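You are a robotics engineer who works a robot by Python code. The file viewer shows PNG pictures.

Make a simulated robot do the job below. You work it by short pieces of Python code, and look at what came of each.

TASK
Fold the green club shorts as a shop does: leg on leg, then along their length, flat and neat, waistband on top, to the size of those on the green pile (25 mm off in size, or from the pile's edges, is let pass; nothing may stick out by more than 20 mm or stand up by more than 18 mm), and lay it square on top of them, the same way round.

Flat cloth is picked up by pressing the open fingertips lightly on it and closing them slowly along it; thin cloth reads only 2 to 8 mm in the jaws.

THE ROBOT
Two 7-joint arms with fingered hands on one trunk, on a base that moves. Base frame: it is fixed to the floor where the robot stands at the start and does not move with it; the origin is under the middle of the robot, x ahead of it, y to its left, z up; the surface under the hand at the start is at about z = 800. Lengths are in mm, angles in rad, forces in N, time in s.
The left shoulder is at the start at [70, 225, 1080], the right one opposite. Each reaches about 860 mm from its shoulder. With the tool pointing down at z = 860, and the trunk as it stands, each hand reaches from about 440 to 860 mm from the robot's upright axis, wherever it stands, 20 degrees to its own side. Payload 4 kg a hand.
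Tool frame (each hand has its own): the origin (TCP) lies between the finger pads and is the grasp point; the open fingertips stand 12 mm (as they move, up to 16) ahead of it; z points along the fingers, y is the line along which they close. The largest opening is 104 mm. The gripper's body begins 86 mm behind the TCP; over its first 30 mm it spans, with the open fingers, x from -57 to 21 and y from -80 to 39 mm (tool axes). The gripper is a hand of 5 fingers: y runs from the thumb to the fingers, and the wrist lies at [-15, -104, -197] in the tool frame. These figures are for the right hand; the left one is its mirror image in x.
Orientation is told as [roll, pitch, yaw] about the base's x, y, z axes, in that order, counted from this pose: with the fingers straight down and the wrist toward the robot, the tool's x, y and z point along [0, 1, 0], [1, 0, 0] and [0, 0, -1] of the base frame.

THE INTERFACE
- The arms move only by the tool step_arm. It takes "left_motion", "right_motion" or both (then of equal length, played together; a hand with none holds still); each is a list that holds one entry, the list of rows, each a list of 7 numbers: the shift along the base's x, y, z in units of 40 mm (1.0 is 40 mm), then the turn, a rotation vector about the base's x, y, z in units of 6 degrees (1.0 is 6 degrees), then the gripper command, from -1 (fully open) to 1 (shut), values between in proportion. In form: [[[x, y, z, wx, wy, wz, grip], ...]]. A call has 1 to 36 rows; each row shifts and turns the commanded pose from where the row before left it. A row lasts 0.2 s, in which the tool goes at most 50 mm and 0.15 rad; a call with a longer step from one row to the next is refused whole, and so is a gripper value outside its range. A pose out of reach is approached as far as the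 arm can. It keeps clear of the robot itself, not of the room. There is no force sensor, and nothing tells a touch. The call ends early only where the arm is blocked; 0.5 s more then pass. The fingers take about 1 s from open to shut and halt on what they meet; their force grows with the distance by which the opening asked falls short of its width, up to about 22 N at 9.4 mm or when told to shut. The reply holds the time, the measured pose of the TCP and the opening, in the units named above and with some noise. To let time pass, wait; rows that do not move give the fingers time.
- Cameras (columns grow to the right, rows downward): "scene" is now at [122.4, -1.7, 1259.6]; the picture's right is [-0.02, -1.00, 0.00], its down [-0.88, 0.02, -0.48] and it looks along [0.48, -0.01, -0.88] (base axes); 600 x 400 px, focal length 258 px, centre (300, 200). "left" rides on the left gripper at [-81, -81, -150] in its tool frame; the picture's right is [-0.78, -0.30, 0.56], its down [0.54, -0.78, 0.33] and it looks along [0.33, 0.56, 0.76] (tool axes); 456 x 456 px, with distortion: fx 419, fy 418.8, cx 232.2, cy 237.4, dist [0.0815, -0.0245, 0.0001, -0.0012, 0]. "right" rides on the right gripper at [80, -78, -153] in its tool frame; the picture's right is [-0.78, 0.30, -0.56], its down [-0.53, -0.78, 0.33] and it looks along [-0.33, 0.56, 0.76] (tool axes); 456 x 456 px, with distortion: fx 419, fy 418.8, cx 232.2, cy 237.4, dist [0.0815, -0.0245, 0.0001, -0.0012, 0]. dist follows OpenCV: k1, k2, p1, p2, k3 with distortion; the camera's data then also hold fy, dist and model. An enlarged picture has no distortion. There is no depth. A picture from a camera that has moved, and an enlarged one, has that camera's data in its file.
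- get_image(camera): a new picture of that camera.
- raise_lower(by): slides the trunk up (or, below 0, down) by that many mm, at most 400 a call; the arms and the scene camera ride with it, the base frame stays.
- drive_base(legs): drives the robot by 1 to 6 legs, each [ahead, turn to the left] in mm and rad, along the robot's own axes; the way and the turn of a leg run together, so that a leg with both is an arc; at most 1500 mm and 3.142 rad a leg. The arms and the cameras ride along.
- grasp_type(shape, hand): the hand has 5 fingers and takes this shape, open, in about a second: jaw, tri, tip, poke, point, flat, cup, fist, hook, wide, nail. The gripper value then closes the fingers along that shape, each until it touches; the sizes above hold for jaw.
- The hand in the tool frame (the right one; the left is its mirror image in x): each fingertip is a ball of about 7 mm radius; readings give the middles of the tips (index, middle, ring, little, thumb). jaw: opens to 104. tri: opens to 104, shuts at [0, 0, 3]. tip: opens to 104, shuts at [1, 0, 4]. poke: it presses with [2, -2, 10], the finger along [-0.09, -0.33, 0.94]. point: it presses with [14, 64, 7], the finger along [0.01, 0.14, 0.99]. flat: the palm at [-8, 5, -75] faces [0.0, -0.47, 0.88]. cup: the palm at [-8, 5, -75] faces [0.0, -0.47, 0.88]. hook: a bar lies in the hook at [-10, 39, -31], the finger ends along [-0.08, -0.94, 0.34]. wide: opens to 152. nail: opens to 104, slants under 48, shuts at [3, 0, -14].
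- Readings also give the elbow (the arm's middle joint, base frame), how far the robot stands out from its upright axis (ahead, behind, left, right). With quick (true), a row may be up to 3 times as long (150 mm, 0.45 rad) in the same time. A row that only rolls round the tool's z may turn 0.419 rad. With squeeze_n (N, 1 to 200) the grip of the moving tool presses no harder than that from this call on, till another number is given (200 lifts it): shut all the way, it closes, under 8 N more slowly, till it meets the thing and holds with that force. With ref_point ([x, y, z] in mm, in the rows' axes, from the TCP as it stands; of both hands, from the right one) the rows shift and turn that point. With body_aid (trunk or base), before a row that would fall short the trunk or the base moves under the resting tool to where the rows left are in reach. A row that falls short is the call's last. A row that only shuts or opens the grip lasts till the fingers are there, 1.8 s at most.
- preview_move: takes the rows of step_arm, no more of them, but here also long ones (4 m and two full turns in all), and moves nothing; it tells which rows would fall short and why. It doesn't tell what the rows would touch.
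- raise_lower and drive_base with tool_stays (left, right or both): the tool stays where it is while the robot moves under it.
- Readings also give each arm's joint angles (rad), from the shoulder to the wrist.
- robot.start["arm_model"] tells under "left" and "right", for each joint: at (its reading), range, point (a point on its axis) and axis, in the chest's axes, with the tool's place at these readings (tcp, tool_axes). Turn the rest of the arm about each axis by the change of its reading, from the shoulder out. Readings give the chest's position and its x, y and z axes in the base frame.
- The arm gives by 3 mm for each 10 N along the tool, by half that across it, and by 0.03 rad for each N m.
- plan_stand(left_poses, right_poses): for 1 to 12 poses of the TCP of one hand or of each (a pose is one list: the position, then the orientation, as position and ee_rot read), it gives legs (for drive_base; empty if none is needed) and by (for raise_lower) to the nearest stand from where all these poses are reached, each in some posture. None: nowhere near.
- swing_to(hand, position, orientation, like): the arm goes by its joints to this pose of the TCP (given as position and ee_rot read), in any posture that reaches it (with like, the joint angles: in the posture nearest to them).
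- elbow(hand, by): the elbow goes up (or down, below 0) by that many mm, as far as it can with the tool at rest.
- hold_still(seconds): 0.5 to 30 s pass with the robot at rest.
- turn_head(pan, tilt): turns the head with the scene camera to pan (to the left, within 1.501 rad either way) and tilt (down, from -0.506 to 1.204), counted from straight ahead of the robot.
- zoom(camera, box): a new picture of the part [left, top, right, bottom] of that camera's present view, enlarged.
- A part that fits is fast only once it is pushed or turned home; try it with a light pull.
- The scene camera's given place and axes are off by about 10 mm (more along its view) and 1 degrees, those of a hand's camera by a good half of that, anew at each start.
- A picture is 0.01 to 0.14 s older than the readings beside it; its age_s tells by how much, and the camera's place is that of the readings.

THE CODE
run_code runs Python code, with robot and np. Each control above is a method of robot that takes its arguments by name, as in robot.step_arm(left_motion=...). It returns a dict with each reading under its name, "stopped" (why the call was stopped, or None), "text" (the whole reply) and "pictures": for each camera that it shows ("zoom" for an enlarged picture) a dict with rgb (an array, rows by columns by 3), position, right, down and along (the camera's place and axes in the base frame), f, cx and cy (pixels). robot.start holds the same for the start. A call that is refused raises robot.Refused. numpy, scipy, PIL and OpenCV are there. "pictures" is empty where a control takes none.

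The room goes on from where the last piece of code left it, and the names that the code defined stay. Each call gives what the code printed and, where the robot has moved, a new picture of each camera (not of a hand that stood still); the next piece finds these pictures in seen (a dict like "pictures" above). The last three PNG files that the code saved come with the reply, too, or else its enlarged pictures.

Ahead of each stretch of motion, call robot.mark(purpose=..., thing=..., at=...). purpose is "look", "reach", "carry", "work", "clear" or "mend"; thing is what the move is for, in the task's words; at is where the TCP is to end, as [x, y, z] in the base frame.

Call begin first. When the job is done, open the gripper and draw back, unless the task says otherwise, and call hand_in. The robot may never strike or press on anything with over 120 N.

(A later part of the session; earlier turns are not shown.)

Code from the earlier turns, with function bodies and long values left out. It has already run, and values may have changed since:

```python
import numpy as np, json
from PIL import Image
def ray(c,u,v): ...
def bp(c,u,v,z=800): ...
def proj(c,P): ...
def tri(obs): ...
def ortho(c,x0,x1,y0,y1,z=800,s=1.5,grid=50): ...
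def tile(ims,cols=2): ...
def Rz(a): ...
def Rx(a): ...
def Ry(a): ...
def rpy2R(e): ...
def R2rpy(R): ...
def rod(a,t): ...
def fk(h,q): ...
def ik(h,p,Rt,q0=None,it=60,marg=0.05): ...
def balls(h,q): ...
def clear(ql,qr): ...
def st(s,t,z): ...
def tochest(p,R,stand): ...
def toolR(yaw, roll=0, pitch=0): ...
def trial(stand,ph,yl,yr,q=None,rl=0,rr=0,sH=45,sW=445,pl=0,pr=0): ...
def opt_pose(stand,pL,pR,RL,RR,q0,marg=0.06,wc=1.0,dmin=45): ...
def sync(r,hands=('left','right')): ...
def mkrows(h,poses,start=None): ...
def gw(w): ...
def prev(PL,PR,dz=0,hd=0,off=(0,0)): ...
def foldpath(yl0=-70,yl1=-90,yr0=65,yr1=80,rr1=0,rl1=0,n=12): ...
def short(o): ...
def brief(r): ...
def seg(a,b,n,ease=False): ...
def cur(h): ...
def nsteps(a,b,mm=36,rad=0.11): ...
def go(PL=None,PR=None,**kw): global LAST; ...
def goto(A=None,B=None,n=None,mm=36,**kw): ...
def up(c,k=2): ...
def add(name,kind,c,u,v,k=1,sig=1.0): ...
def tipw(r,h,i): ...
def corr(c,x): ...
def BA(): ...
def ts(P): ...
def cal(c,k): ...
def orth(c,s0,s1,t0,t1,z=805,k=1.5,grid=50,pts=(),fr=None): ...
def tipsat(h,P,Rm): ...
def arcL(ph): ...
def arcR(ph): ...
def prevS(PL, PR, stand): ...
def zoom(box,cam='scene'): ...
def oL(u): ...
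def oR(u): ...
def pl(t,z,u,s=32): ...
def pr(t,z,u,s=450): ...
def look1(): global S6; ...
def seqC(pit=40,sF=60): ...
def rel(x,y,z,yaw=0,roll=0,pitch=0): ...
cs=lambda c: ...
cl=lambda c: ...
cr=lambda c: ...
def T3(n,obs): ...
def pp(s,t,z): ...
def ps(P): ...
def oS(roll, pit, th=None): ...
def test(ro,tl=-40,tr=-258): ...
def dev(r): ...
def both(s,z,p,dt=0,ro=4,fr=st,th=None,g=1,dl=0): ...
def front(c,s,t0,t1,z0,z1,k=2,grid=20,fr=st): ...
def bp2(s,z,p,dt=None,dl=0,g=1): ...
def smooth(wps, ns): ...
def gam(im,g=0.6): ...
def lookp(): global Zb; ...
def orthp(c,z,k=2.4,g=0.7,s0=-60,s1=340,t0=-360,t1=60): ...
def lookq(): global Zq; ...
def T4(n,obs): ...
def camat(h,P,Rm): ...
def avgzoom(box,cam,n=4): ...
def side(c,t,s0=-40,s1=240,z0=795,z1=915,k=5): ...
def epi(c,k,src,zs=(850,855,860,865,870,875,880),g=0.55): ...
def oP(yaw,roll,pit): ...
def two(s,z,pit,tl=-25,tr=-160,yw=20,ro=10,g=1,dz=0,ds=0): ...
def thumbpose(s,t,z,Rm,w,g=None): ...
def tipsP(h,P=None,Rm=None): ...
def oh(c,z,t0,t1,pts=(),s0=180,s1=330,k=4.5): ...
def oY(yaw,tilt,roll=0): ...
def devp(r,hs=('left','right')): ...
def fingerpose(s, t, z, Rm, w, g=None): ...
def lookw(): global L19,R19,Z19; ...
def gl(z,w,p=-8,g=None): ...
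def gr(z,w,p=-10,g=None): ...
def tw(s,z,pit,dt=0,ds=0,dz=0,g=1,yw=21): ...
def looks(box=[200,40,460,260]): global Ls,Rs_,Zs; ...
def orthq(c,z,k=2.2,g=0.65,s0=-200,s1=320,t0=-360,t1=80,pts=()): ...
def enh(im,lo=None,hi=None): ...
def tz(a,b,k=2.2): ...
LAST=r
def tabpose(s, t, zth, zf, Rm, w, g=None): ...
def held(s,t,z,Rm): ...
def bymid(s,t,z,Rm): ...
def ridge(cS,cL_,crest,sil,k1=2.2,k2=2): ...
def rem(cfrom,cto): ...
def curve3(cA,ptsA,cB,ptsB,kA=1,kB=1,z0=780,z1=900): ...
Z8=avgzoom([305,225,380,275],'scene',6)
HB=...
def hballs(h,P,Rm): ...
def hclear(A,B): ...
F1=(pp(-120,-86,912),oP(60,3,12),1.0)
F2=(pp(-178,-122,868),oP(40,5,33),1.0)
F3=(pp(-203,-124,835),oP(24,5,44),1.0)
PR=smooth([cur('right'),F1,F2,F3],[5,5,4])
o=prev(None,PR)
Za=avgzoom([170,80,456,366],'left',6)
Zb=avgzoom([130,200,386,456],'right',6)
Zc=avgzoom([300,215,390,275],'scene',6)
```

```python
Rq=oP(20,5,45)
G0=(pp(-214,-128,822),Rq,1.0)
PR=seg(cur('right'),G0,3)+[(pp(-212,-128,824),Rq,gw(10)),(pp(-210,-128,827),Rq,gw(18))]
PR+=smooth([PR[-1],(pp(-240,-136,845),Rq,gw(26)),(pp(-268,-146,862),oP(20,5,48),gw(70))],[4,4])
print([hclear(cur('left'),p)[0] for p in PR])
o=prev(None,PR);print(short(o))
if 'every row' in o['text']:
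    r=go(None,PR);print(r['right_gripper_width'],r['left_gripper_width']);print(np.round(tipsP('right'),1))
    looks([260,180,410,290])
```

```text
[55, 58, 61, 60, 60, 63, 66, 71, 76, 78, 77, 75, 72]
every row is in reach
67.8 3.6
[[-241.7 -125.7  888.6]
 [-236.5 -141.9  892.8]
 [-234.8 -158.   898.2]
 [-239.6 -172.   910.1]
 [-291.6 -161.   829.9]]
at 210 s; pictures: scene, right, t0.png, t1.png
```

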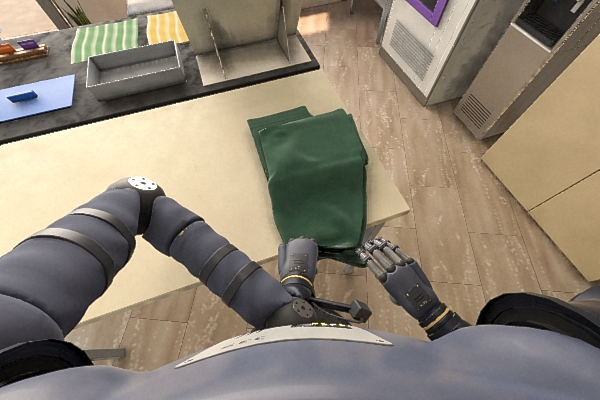

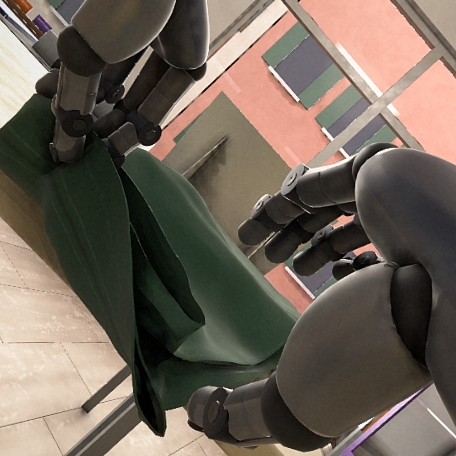

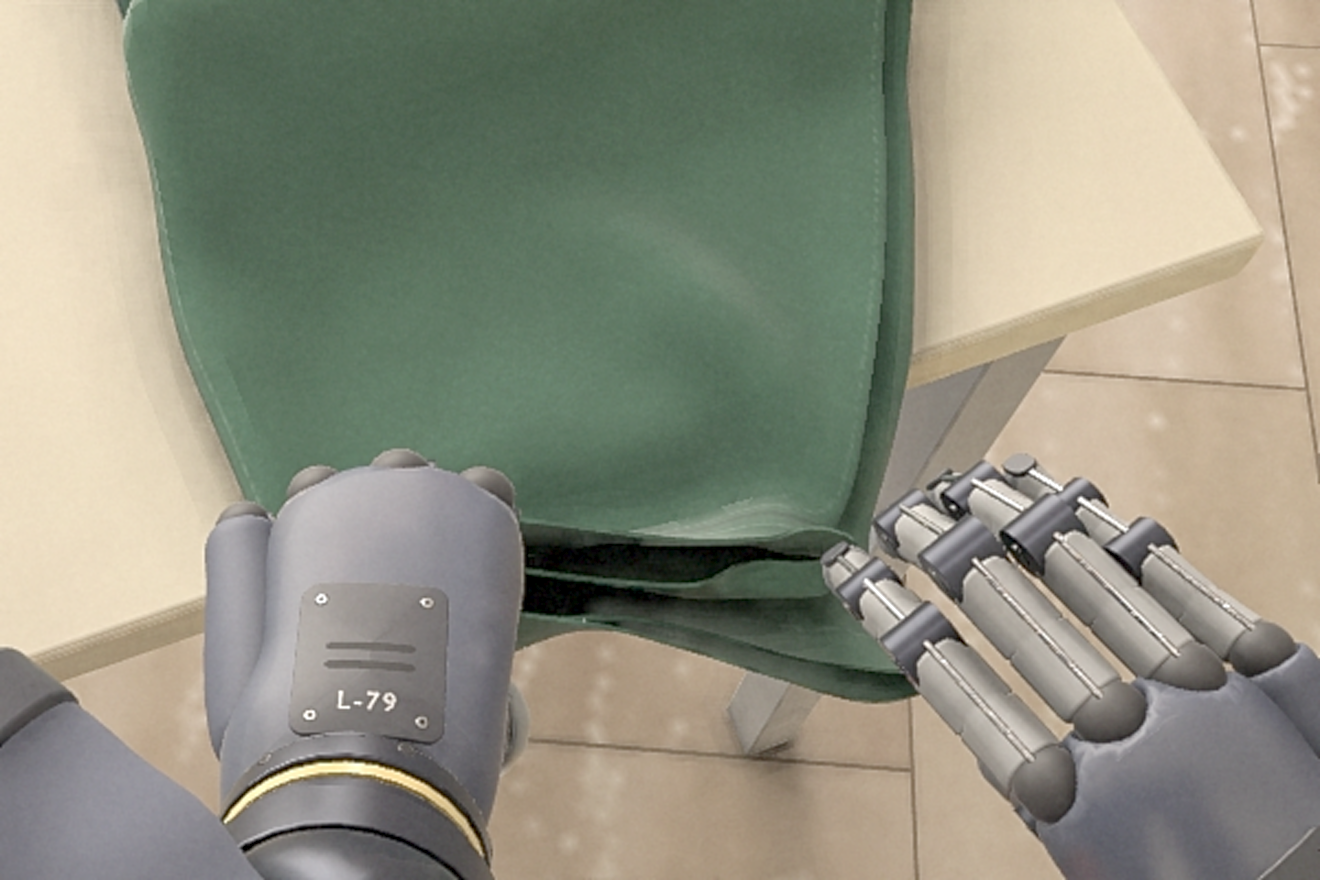

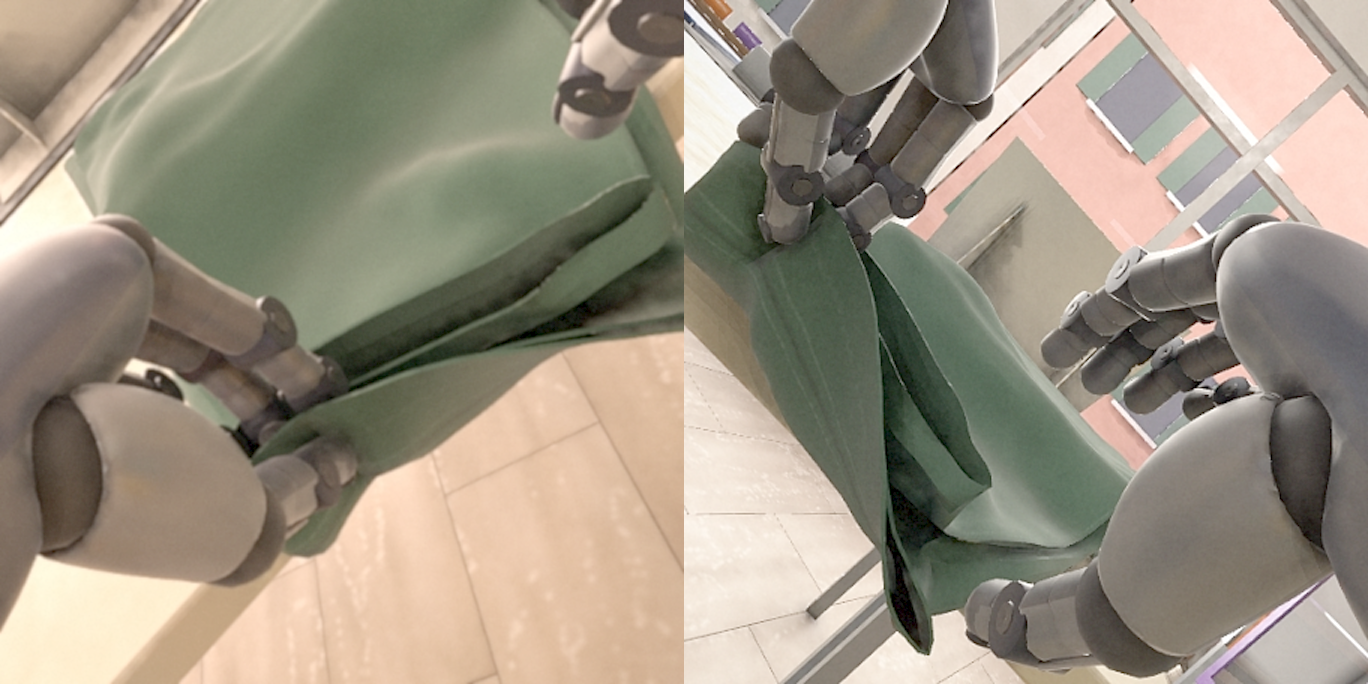

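```python
Za=avgzoom([256,60,456,260],'left',6);Zb=avgzoom([90,270,276,456],'right',6)
Image.fromarray(gam(up(Za,2),0.5)).save('t0.png');Image.fromarray(gam(up(Zb,2),0.42)).save('t1.png')
Zc=avgzoom([315,225,390,275],'scene',6);Image.fromarray(gam(up(Zc,2),0.45)).save('t2.png')
cS=cs(Zs);cR=cr(Rs_);cL=cl(Ls)
P,e=tri([(cL,650/1.5,181/1.5),(cR,306/1.5,487/1.5)]);print('inner corner',np.round(ps(P)),e,proj(cs(Zc),P)*2)
P,e=tri([(cL,668/1.5,238/1.5),(cR,261/1.5,530/1.5)]);print('inner seam',np.round(ps(P)),e,proj(cs(Zc),P)*2)
P,e=tri([(cs(Z8),1053/2,626/2),(cR,241/1.5,655/1.5)]);print('outer corner',np.round(ps(P)),e,proj(cs(Zc),P)*2)
P,e=tri([(cs(Z8),900/2,400/2),(cR,246/1.5,612/1.5)]);print('outer seam',np.round(ps(P)),e,proj(cs(Zc),P)*2)
```

```text
inner corner [-221. -147.  835.] [array([-0.5,  1. ]), array([0.7, 0.2])] [[715.57738965 359.98435571]]
inner seam [-221. -147.  811.] [array([ 0.8, -1.6]), array([-1.3, -0.4])] [[683.6243826  413.71008466]]
outer corner [-257. -168.  792.] [array([-3.1,  0.7]), array([1.6, 1. ])] [[887.17468519 625.3926594 ]]
outer seam [-215. -166.  784.] [array([ 4.3, -1.4]), array([-2.2, -1.4])] [[748.85258634 395.01838357]]
at 210 s; pictures: t0.png, t1.png, t2.png
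```

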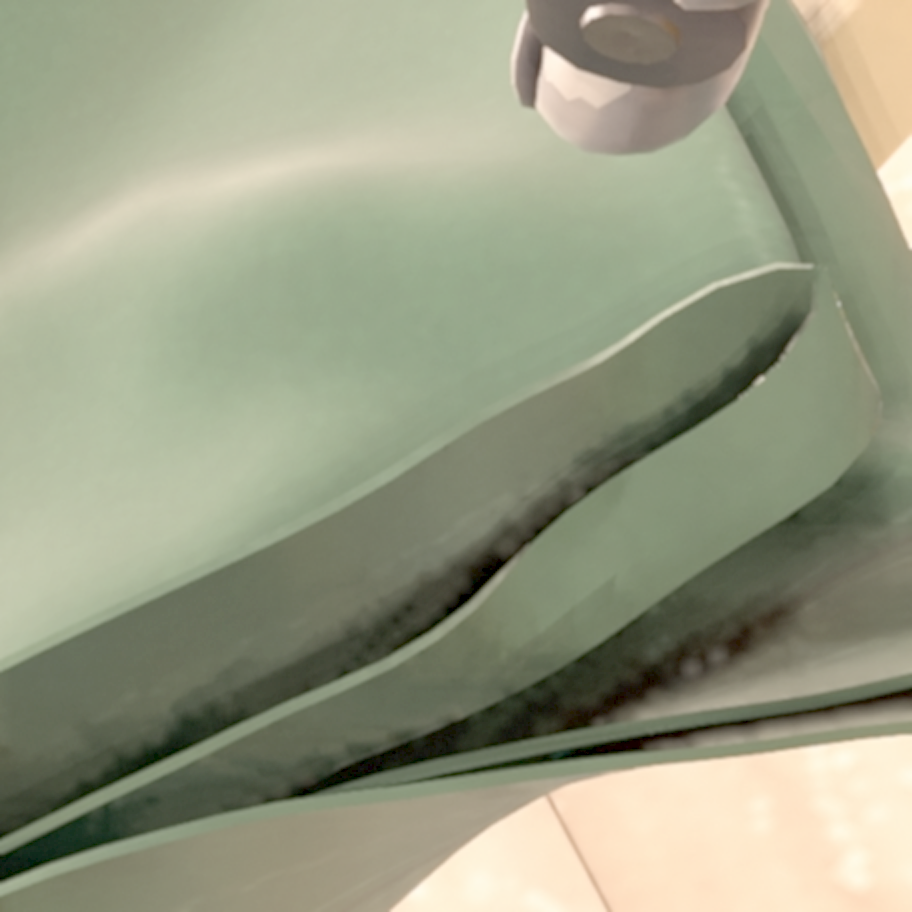

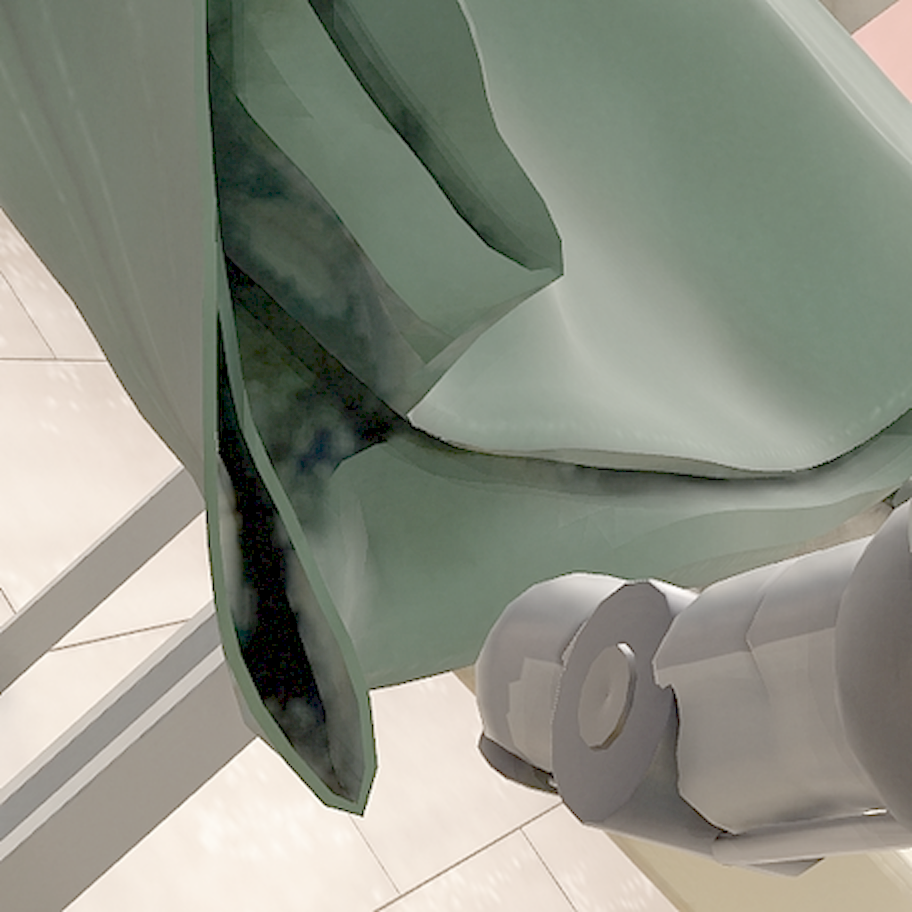

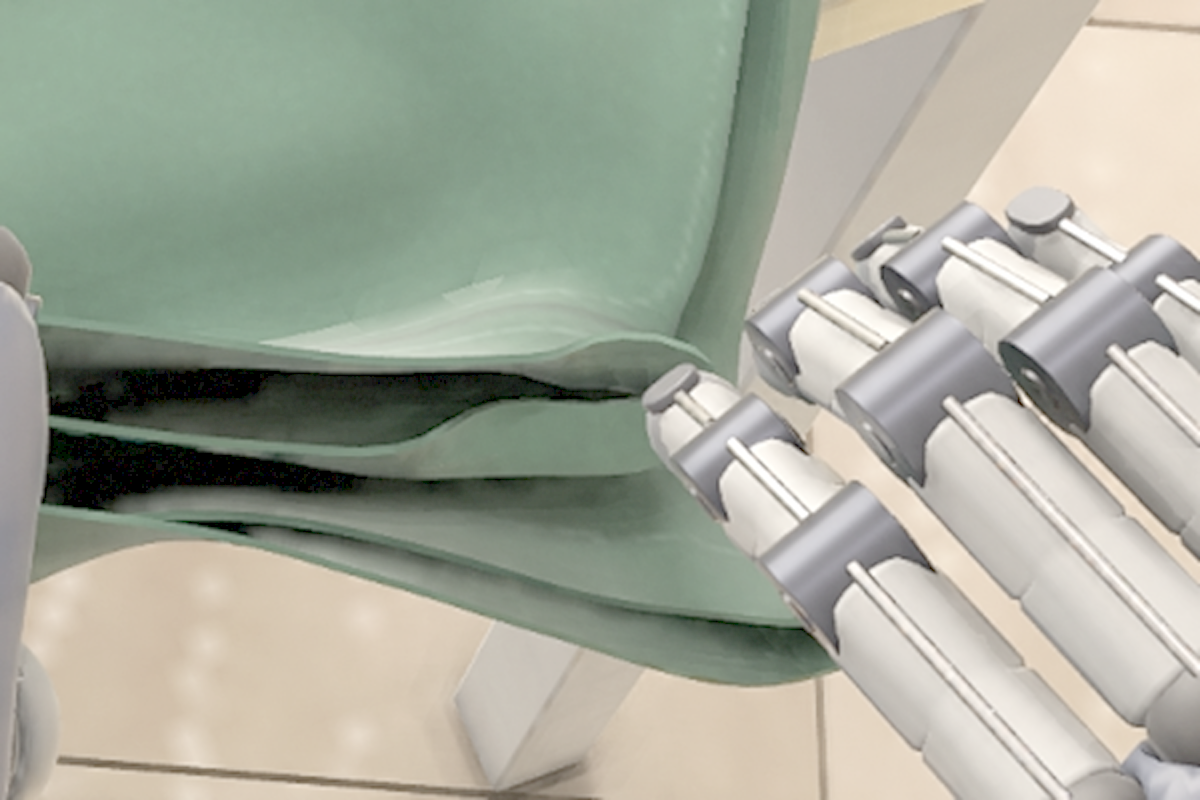

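```python
robot.mark(purpose='mend',thing='waistband of the green shorts, all plies at the side seam',at=[float(v) for v in pp(-206,-121,803)])
Ra=oP(22,5,36);Rb=oP(22,5,55)
W=[cur('right'),fingerpose(-205,-113,868,oP(22,5,40),104),fingerpose(-193,-115,836,Ra,104),fingerpose(-198,-117,816,oP(22,5,40),104),fingerpose(-199,-117,809,Rb,104)]
PR=smooth(W,[3,3,3,4])
print([hclear(cur('left'),p)[0] for p in PR])
print(np.round([ps(p[0]+p[1]@[0,-60,2]) for p in PR]))
o=prev(None,PR);print(short(o))
if 'every row' in o['text']:
    r=go(None,PR);print(r['right_gripper_width'],r['left_gripper_width']);print(np.round(tipsP('right'),1))
    looks([260,180,410,290])
```

```text
[76, 78, 76, 75, 75, 77, 81, 85, 88, 90, 92, 93, 94]
[[-297. -162.  810.]
 [-292. -159.  803.]
 [-288. -158.  796.]
 [-285. -157.  787.]
 [-282. -159.  778.]
 [-281. -160.  770.]
 [-281. -160.  760.]
 [-282. -161.  751.]
 [-281. -162.  744.]
 [-278. -162.  736.]
 [-273. -162.  729.]
 [-268. -162.  722.]
 [-261. -162.  718.]]
every row is in reach
101.4 3.6
[[-202.6 -111.5  808.4]
 [-196.  -127.3  811.8]
 [-194.2 -142.   818.2]
 [-206.7 -158.7  832.5]
 [-260.4 -161.9  718.7]]
at 213 s; pictures: scene, right, t0.png, t1.png
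```

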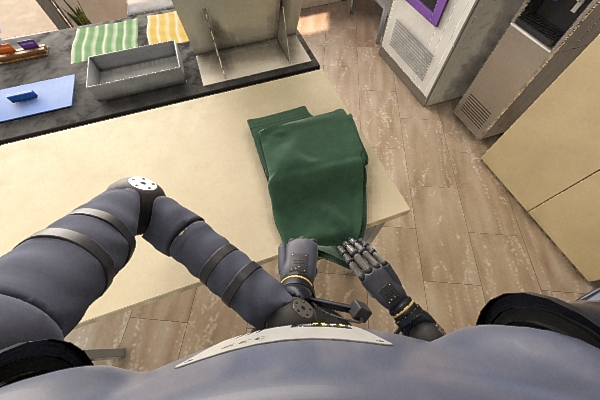

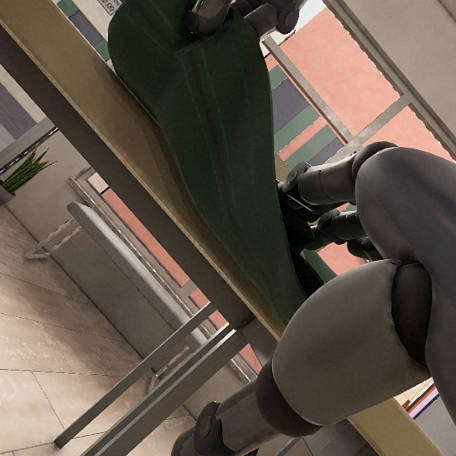

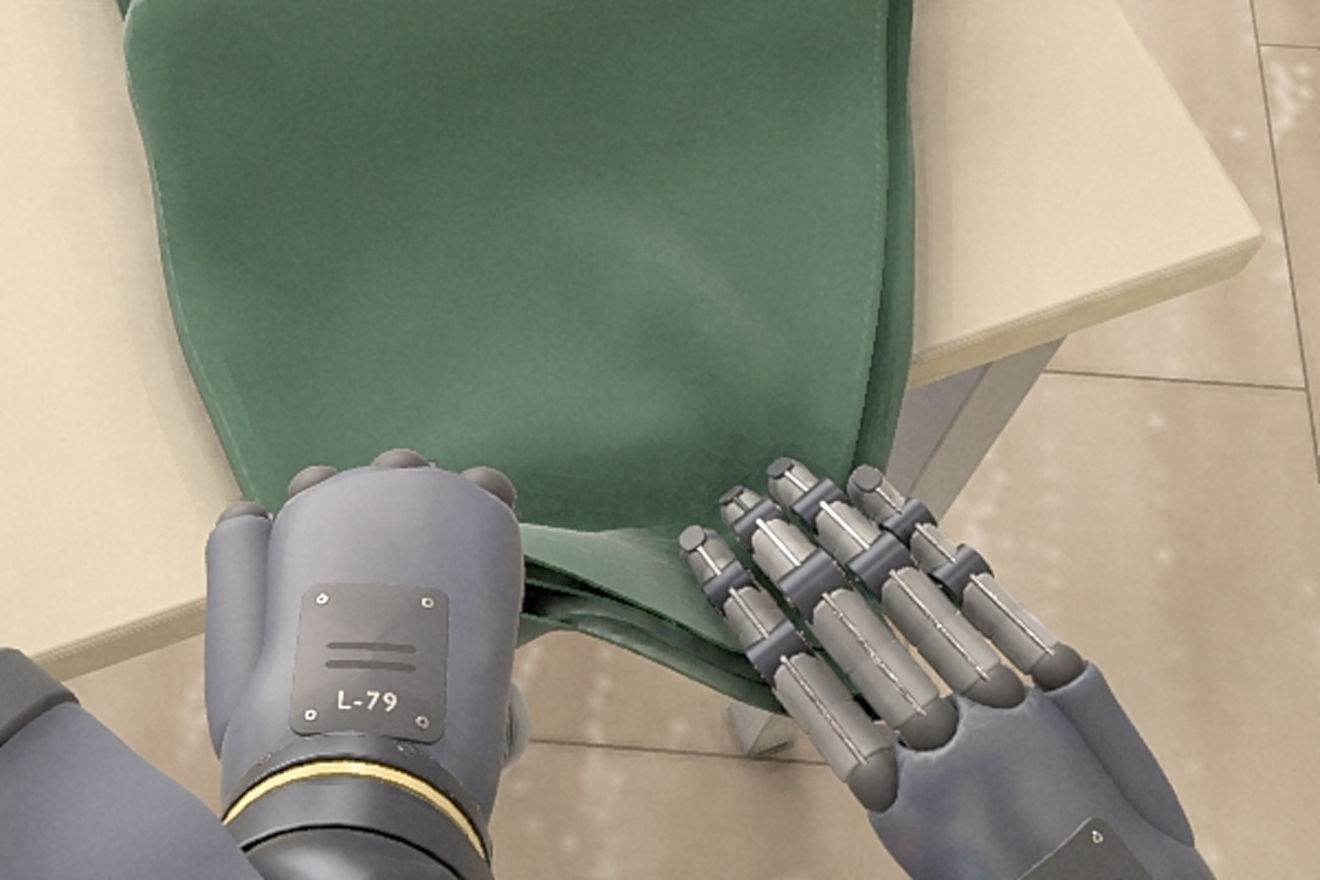

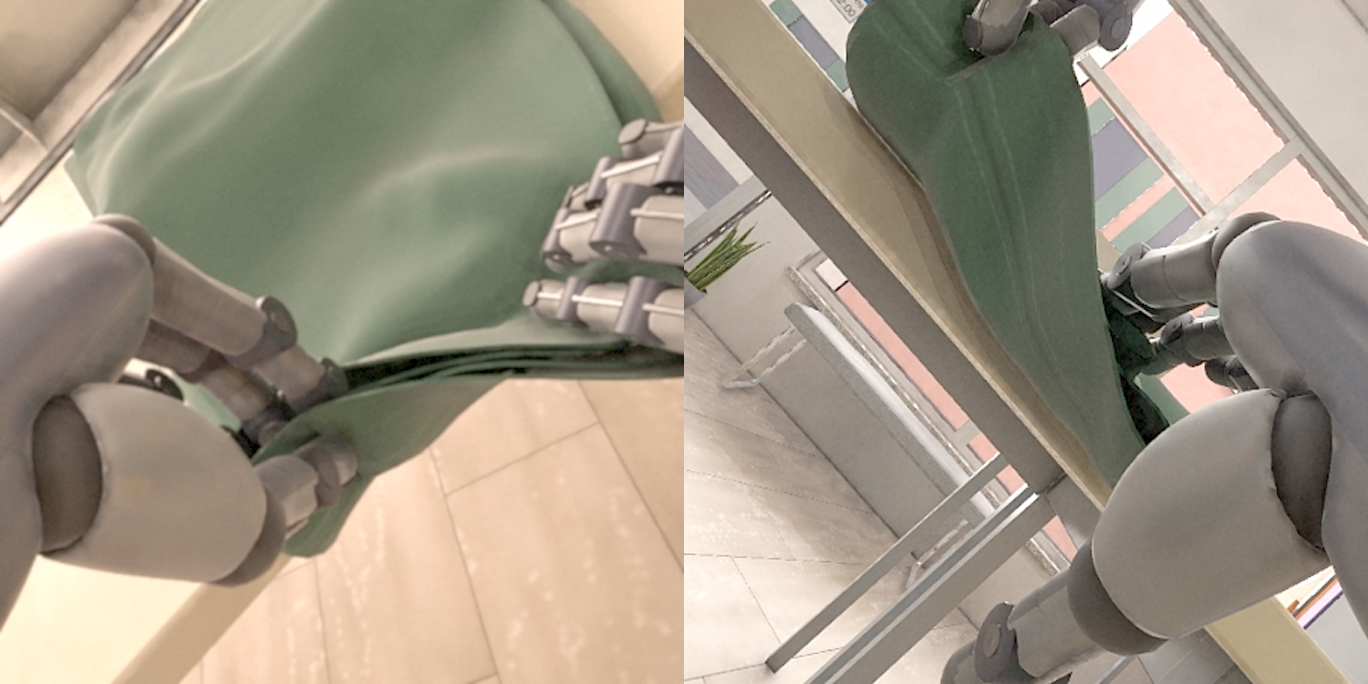

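```python
PR=[fingerpose(-198,-118,807,Rb,w) for w in (92,80,68,56,44,33,23,14,7)]+[fingerpose(-198,-118,807,Rb,5,1.0)]*3
print([hclear(cur('left'),p)[0] for p in PR])
o=prev(None,PR);print(short(o))
if 'every row' in o['text']:
    r=go(None,PR,squeeze_n=200);print(r['right_gripper_width'],r['right_fingertips'],r['left_gripper_width']);print(np.round(tipsP('right'),1))
    looks([260,180,410,290])
    Zb=avgzoom([130,200,330,400],'right',6);Image.fromarray(gam(up(Zb,2),0.42)).save('t2.png')
```

```text
[91, 87, 83, 78, 73, 69, 66, 62, 60, 59, 59, 59]
every row is in reach
12.3 [[7.0, 12.6, 3.1], [-11.5, 11.8, 3.2], [-27.6, 8.9, 0.1], [-42.8, 10.7, -12.0], [1.4, -1.9, -1.0]] 3.6
[[-199.8 -110.3  808.7]
 [-194.9 -127.7  812.9]
 [-194.4 -143.9  816.7]
 [-199.  -158.2  829.1]
 [-208.9 -121.3  801.3]]
at 216 s; pictures: scene, right, t0.png, t1.png, t2.png
```

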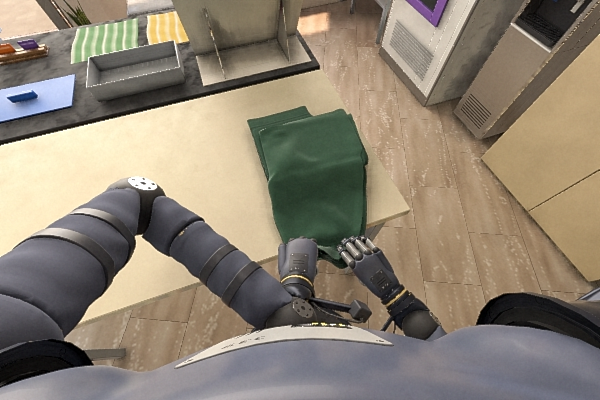

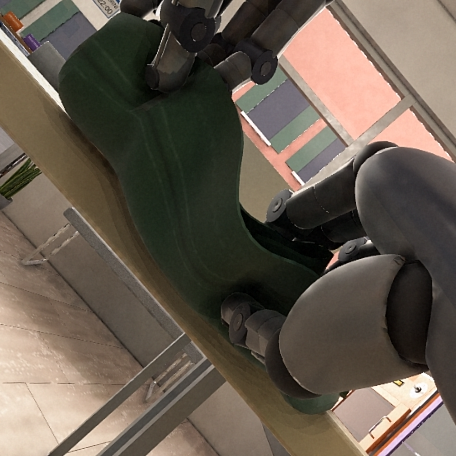

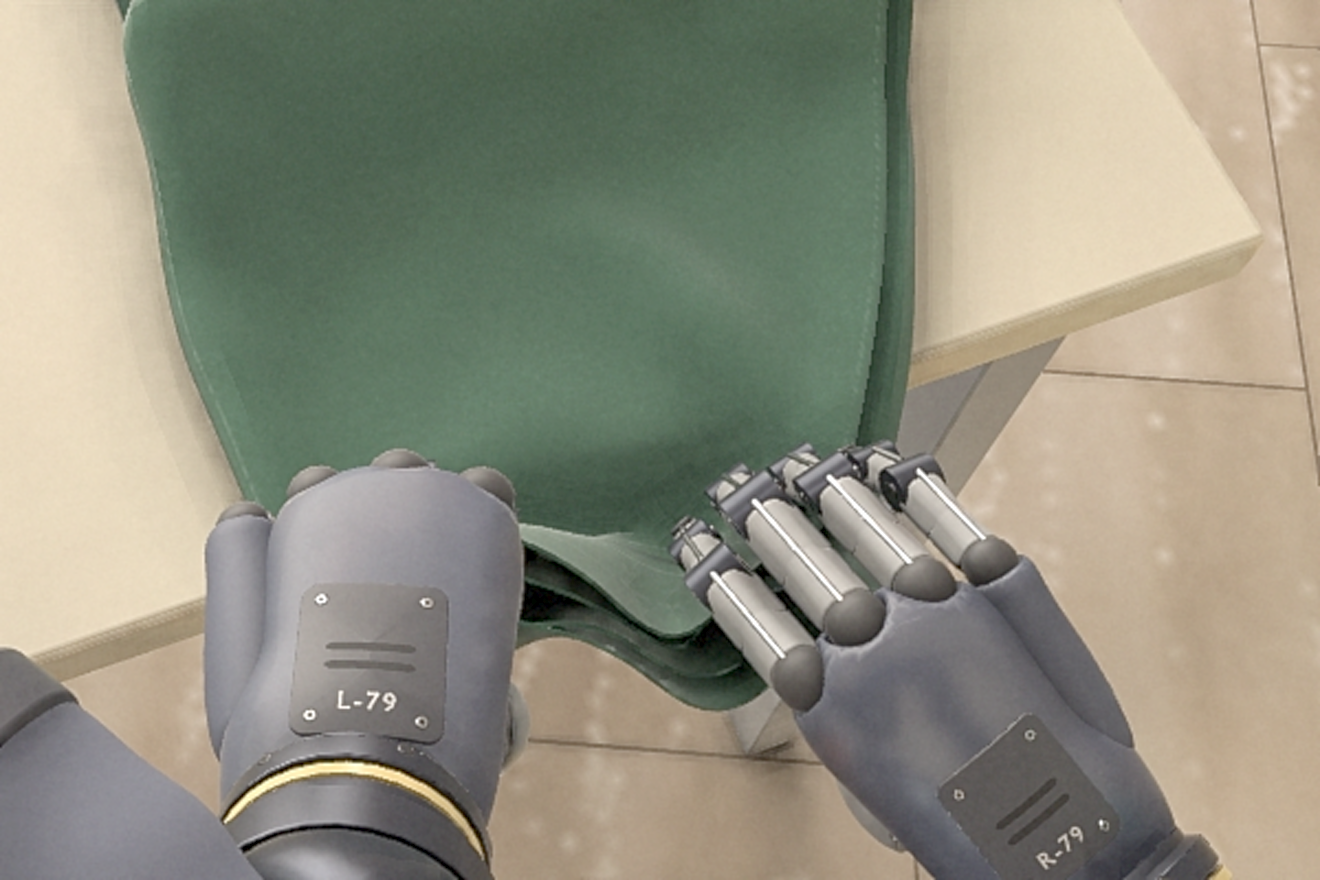

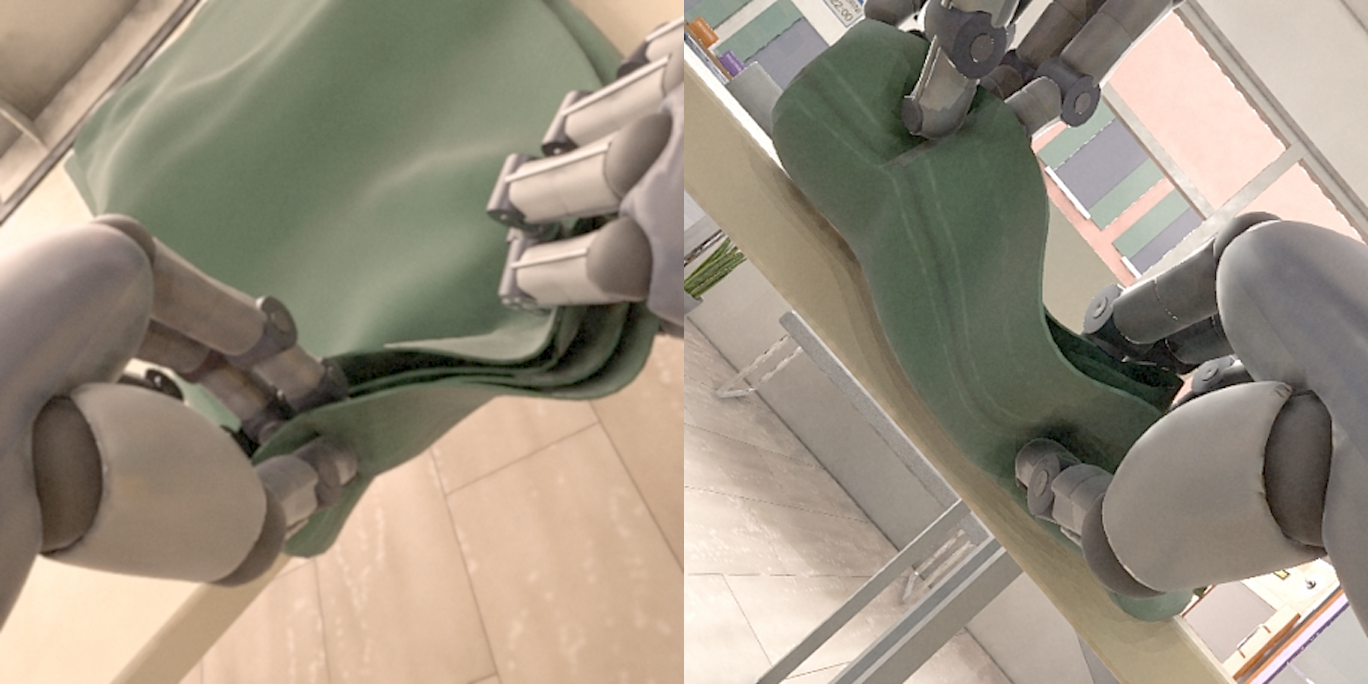

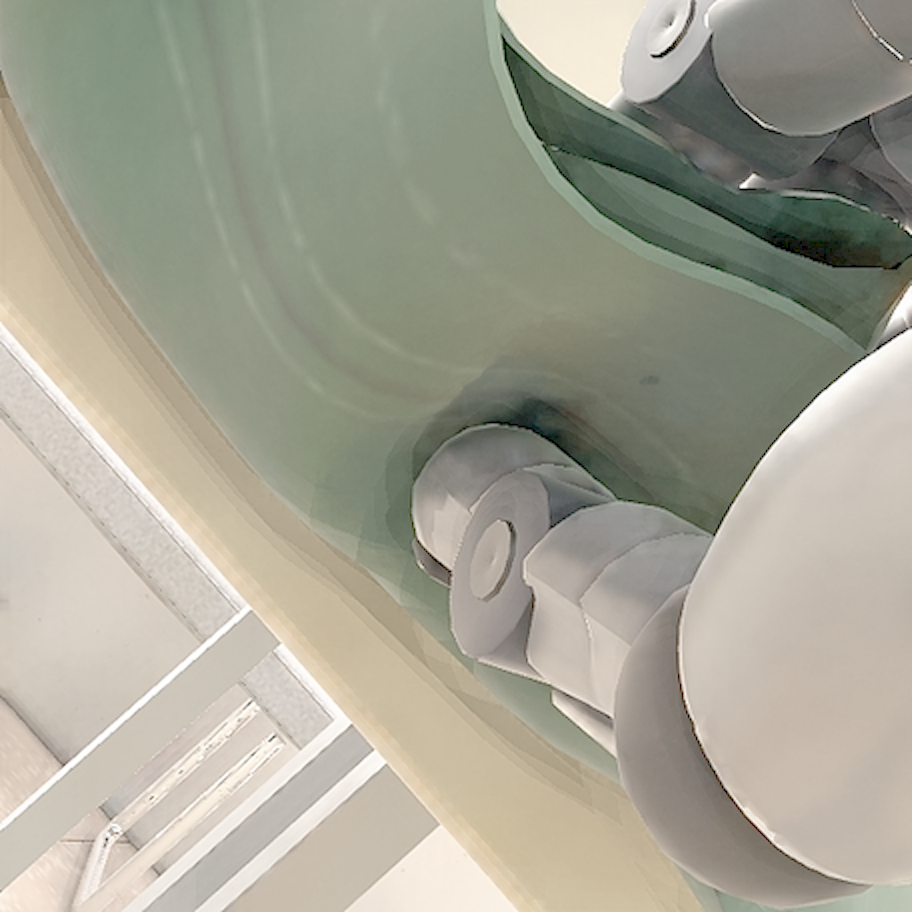

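```python
x0,y0,h0=LAST['robot x, y, heading'];zc=LAST['chest position'][2]
for bk in (80,120,160,200):
  for pit,yw in ((50,-22),(42,-30)):
    stand=(x0-bk*np.cos(h0),y0-bk*np.sin(h0),h0,zc)
    L1=(pp(-215,-15,895),oP(-21,-6,15),gw(30));L2=fingerpose(-200,2,860,oP(yw,-5,pit-12),104);L3=fingerpose(-199,2,815,oP(yw,-5,pit),104);L4=fingerpose(-199,2,812,oP(yw,-5,pit),5)
    PL=[cur('left'),L1,L2,L3,L4];PR=[cur('right')]*5
    print(bk,pit,yw,short(prevS(PL,PR,stand))[:200],[hclear(a,b)[0] for a,b in zip(PL,PR)])
```

```text
80 50 -22 every row is in reach [59, 84, 62, 25, 6]
80 42 -30 every row is in reach [59, 84, 100, 51, 34]
120 50 -22 every row is in reach [59, 84, 62, 25, 6]
120 42 -30 every row is in reach [59, 84, 100, 51, 34]
160 50 -22 every row is in reach [59, 84, 62, 25, 6]
160 42 -30 every row is in reach [59, 84, 100, 51, 34]
200 50 -22 every row is in reach [59, 84, 62, 25, 6]
200 42 -30 every row is in reach [59, 84, 100, 51, 34]
at 216 s; pictures: scene
```

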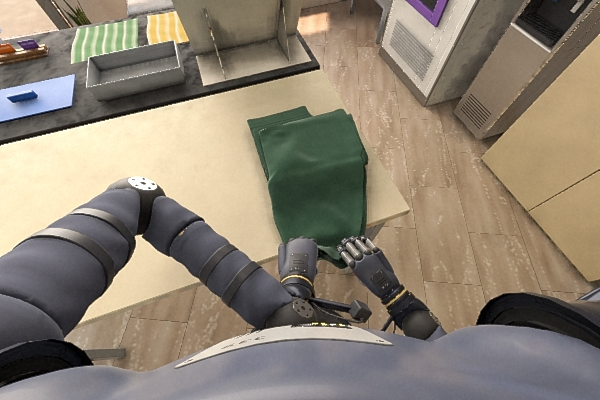

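```python
for bk in (0,30,55):
  for pit,yw in ((50,-30),(44,-30)):
    stand=(x0-bk*np.cos(h0),y0-bk*np.sin(h0),h0,zc)
    L1=(pp(-212,-18,895),oP(-21,-6,15),gw(30));L2=fingerpose(-200,2,860,oP(yw,-5,pit-12),104);L3=fingerpose(-199,2,812,oP(yw,-5,pit),104);L4=fingerpose(-199,2,810,oP(yw,-5,pit),5)
    PL=[cur('left'),L1,L2,L3,L4];PR=[cur('right')]*5
    print(bk,pit,yw,short(prevS(PL,PR,stand))[:200],[hclear(a,b)[0] for a,b in zip(PL,PR)])
```

```text
0 50 -30 left hand would fall short: row 2 (row 2: the arm would meet the robot's body; short by 42.0 mm and 0.087 rad; another posture of the arm reaches the last pose; with body [59, 82, 78, 49, 21]
0 44 -30 left hand would fall short: row 2 (row 2: the arm would meet the robot's body; short by 42.0 mm and 0.087 rad; another posture of the arm reaches the last pose; with body [59, 82, 94, 49, 29]
30 50 -30 left hand would fall short: row 2, 3 (row 2: the arm would meet the robot's body; short by 31.0 mm and 0.07 rad; another posture of the arm reaches the last pose; with bo [59, 82, 78, 49, 21]
30 44 -30 left hand would fall short: row 2, 3 (row 2: the arm would meet the robot's body; short by 31.0 mm and 0.07 rad; another posture of the arm reaches the last pose; with bo [59, 82, 94, 49, 29]
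55 50 -30 left hand would fall short: row 3, 4 (row 3: the arm would meet the robot's body; short by 86.0 mm and 0.454 rad; another posture of the arm reaches the last pose; with b [59, 82, 78, 49, 21]
55 44 -30 left hand would fall short: row 3, 4 (row 3: the arm would meet the robot's body; short by 84.0 mm and 0.349 rad; another posture of the arm reaches the last pose; with b [59, 82, 94, 49, 29]
at 216 s; pictures: scene
```

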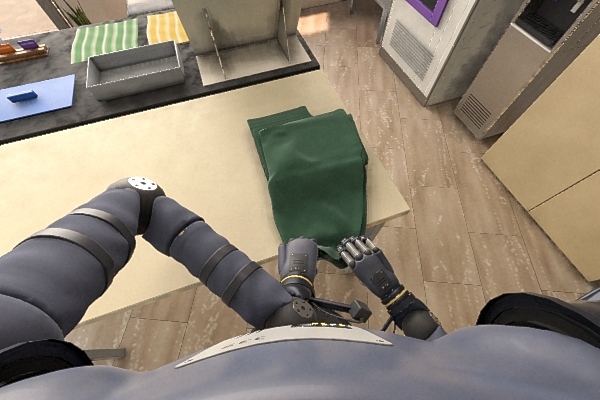

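```python
robot.mark(purpose='mend',thing='waistband of the green shorts, all plies at the centre fold',at=[float(v) for v in pp(-206,0,808)])
r=robot.drive_base(legs=[[-120,0]],tool_stays='both');LAST=r;print(r['stopped'],r['clock'],r['robot x, y, heading']);sync(r)
print(ps(r['left_position']),ps(r['right_position']),r['left_gripper_width'],r['right_gripper_width'])
c0_=cur('left');P0=ps(c0_[0])
PL=[(c0_[0],c0_[1],gw(12)),(c0_[0]+[0,0,3],c0_[1],gw(22))]
PL+=smooth([PL[-1],(pp(P0[0]-4,P0[1]+3,P0[2]+38),oP(-22,-6,14),gw(30)),(pp(-248,8,895),oP(-28,-5,30),gw(85))],[3,5])
print([hclear(p,cur('right'))[0] for p in PL])
o=prev(PL,None);print(short(o))
if 'every row' in o['text'] and r['stopped'] is None:
    r=go(PL,None);print(r['right_gripper_width'],r['left_gripper_width']);print(np.round(tipsP('left'),1))
    looks([220,130,400,260])
```

```text
None 219.1 [-309.9, -125.0, -0.587]
[-208.64378332  -25.59370422  844.        ] [-204.19210451 -123.84314471  802.5       ] 3.6 5.4
[58, 59, 65, 72, 75, 78, 82, 86, 92, 98]
every row is in reach
5.4 87.0
[[-211.7  -21.4  913.6]
 [-203.6   -6.2  916.3]
 [-198.2    9.   922.8]
 [-199.7   23.   938.1]
 [-283.8   32.4  867.5]]
at 223 s; pictures: scene, right, left, t0.png, t1.png
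```

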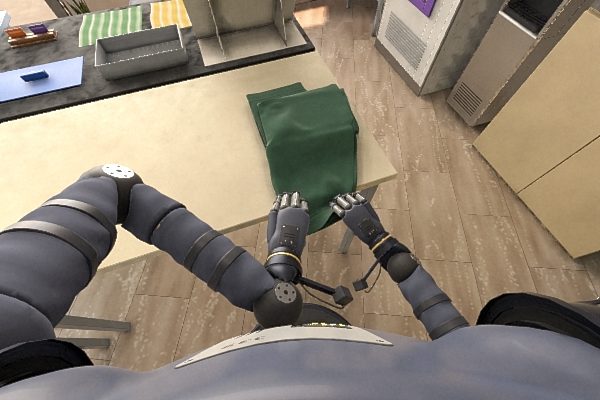

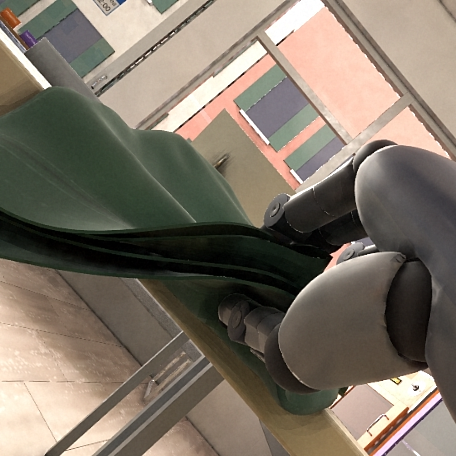

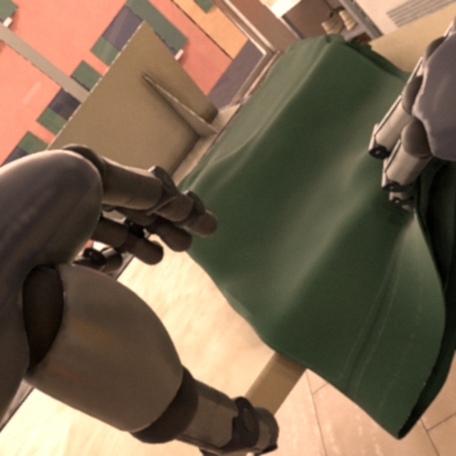

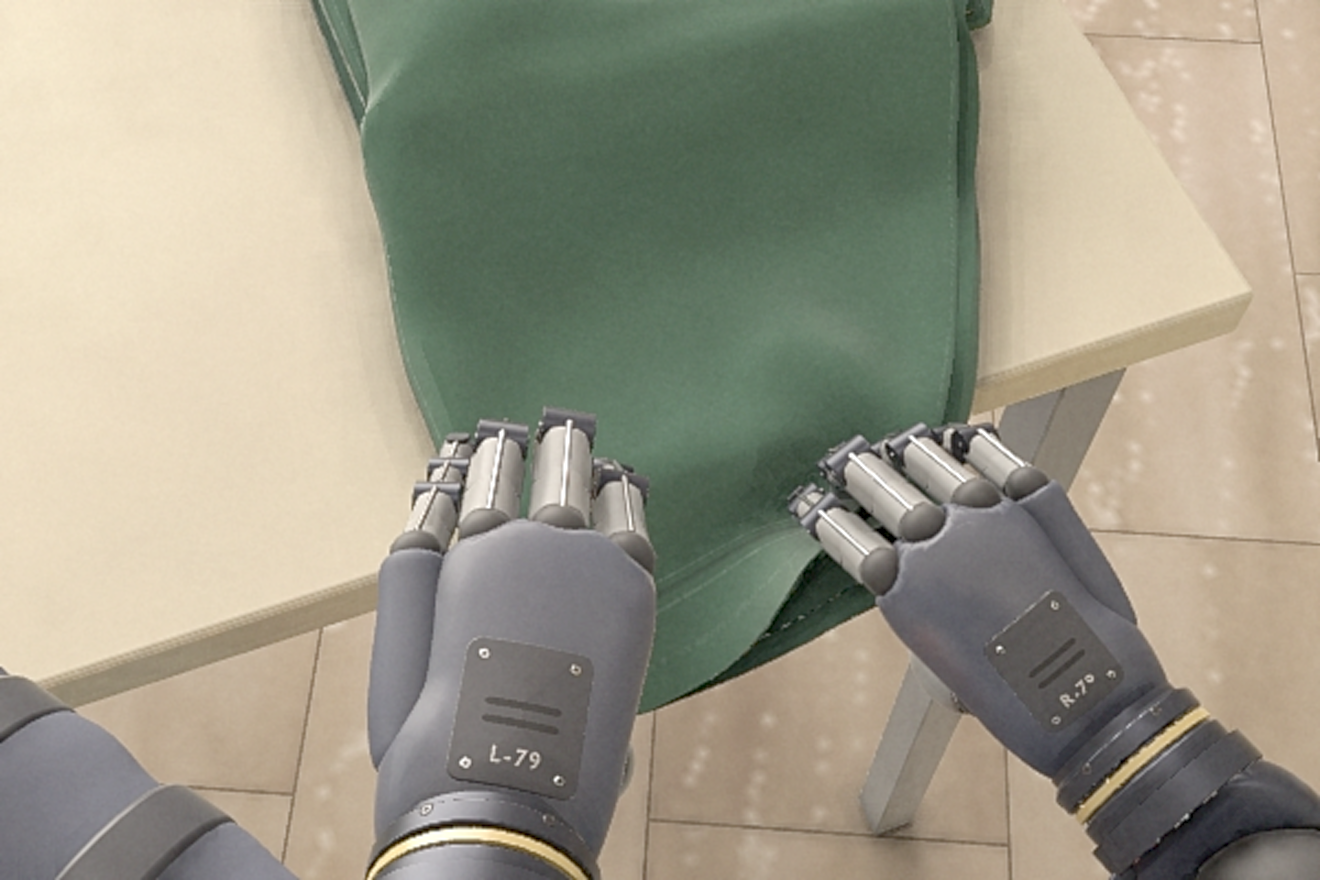

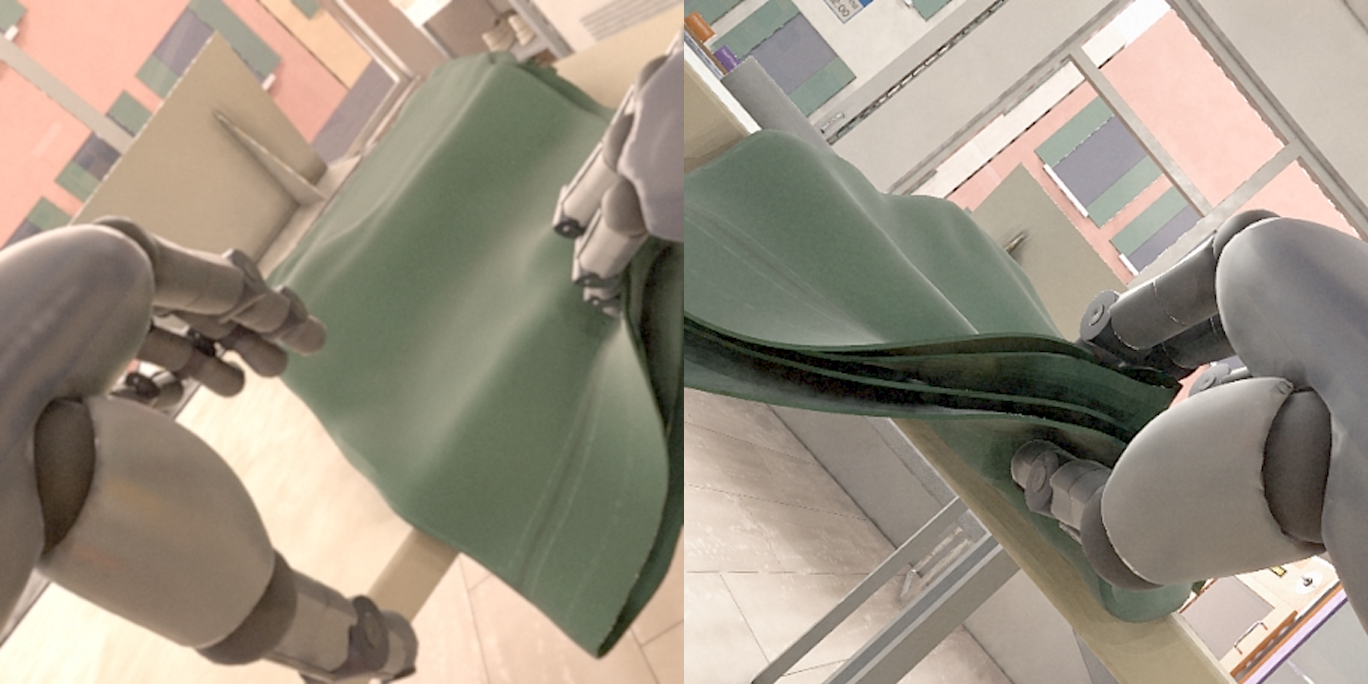

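```python
cS=cs(Zs);cR=cr(Rs_);cL=cl(Ls)
print(ps(cL['position']),ps(cR['position']))
print('top ply edge');_=curve3(cL,[(632,335),(655,400),(667,460),(662,520),(640,570),(620,610),(600,655)],cR,[(400,350),(350,336),(280,335),(200,345),(130,346),(60,335),(0,315),(-60,285),(-120,250)],1.5,1.5,700,860)
print('by scene');_=curve3(cS,[(812,560),(775,620),(735,665),(690,695),(645,712)],cL,[(632,335),(655,400),(667,460),(662,520),(640,570),(620,610),(600,655)],2.2,1.5,700,860)
for z in (740,750,760,770,780): print(z,np.round(ps(bp(cL,600/1.5,657/1.5,z))),np.round(ps(bp(cL,527/1.5,595/1.5,z+20))),np.round(ps(bp(cL,392/1.5,510/1.5,z+45))))
Za=avgzoom([256,256,456,456],'left',6);Image.fromarray(gam(up(Za,2),0.5)).save('t0.png')
```

```text
[-422.91403187  -16.19893617  972.29408066] [-391.73293039  -90.70597265  805.98540321]
top ply edge
0.7 [-233.  -91.  820.]
0.3 [-241.  -77.  802.]
0.3 [-243.  -63.  784.]
0.1 [-243.  -44.  769.]
0.4 [-240.  -25.  760.]
3.0 [-237.   -8.  754.]
64.3 [-233.   11.  744.]
by scene
10.0 [-219. -103.  810.]
0.2 [-234.  -81.  802.]
0.0 [-239.  -64.  780.]
0.2 [-239.  -46.  766.]
0.2 [-237.  -27.  758.]
740 [-230.   12.  740.] [-202.   12.  760.] [-113.   27.  785.]
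750 [-238.   11.  750.] [-212.   11.  770.] [-129.   25.  795.]
760 [-247.   10.  760.] [-223.   10.  780.] [-146.   23.  805.]
770 [-255.    9.  770.] [-233.    8.  790.] [-162.   20.  815.]
780 [-263.    8.  780.] [-244.    7.  800.] [-179.   18.  825.]
at 223 s; pictures: t0.png
```

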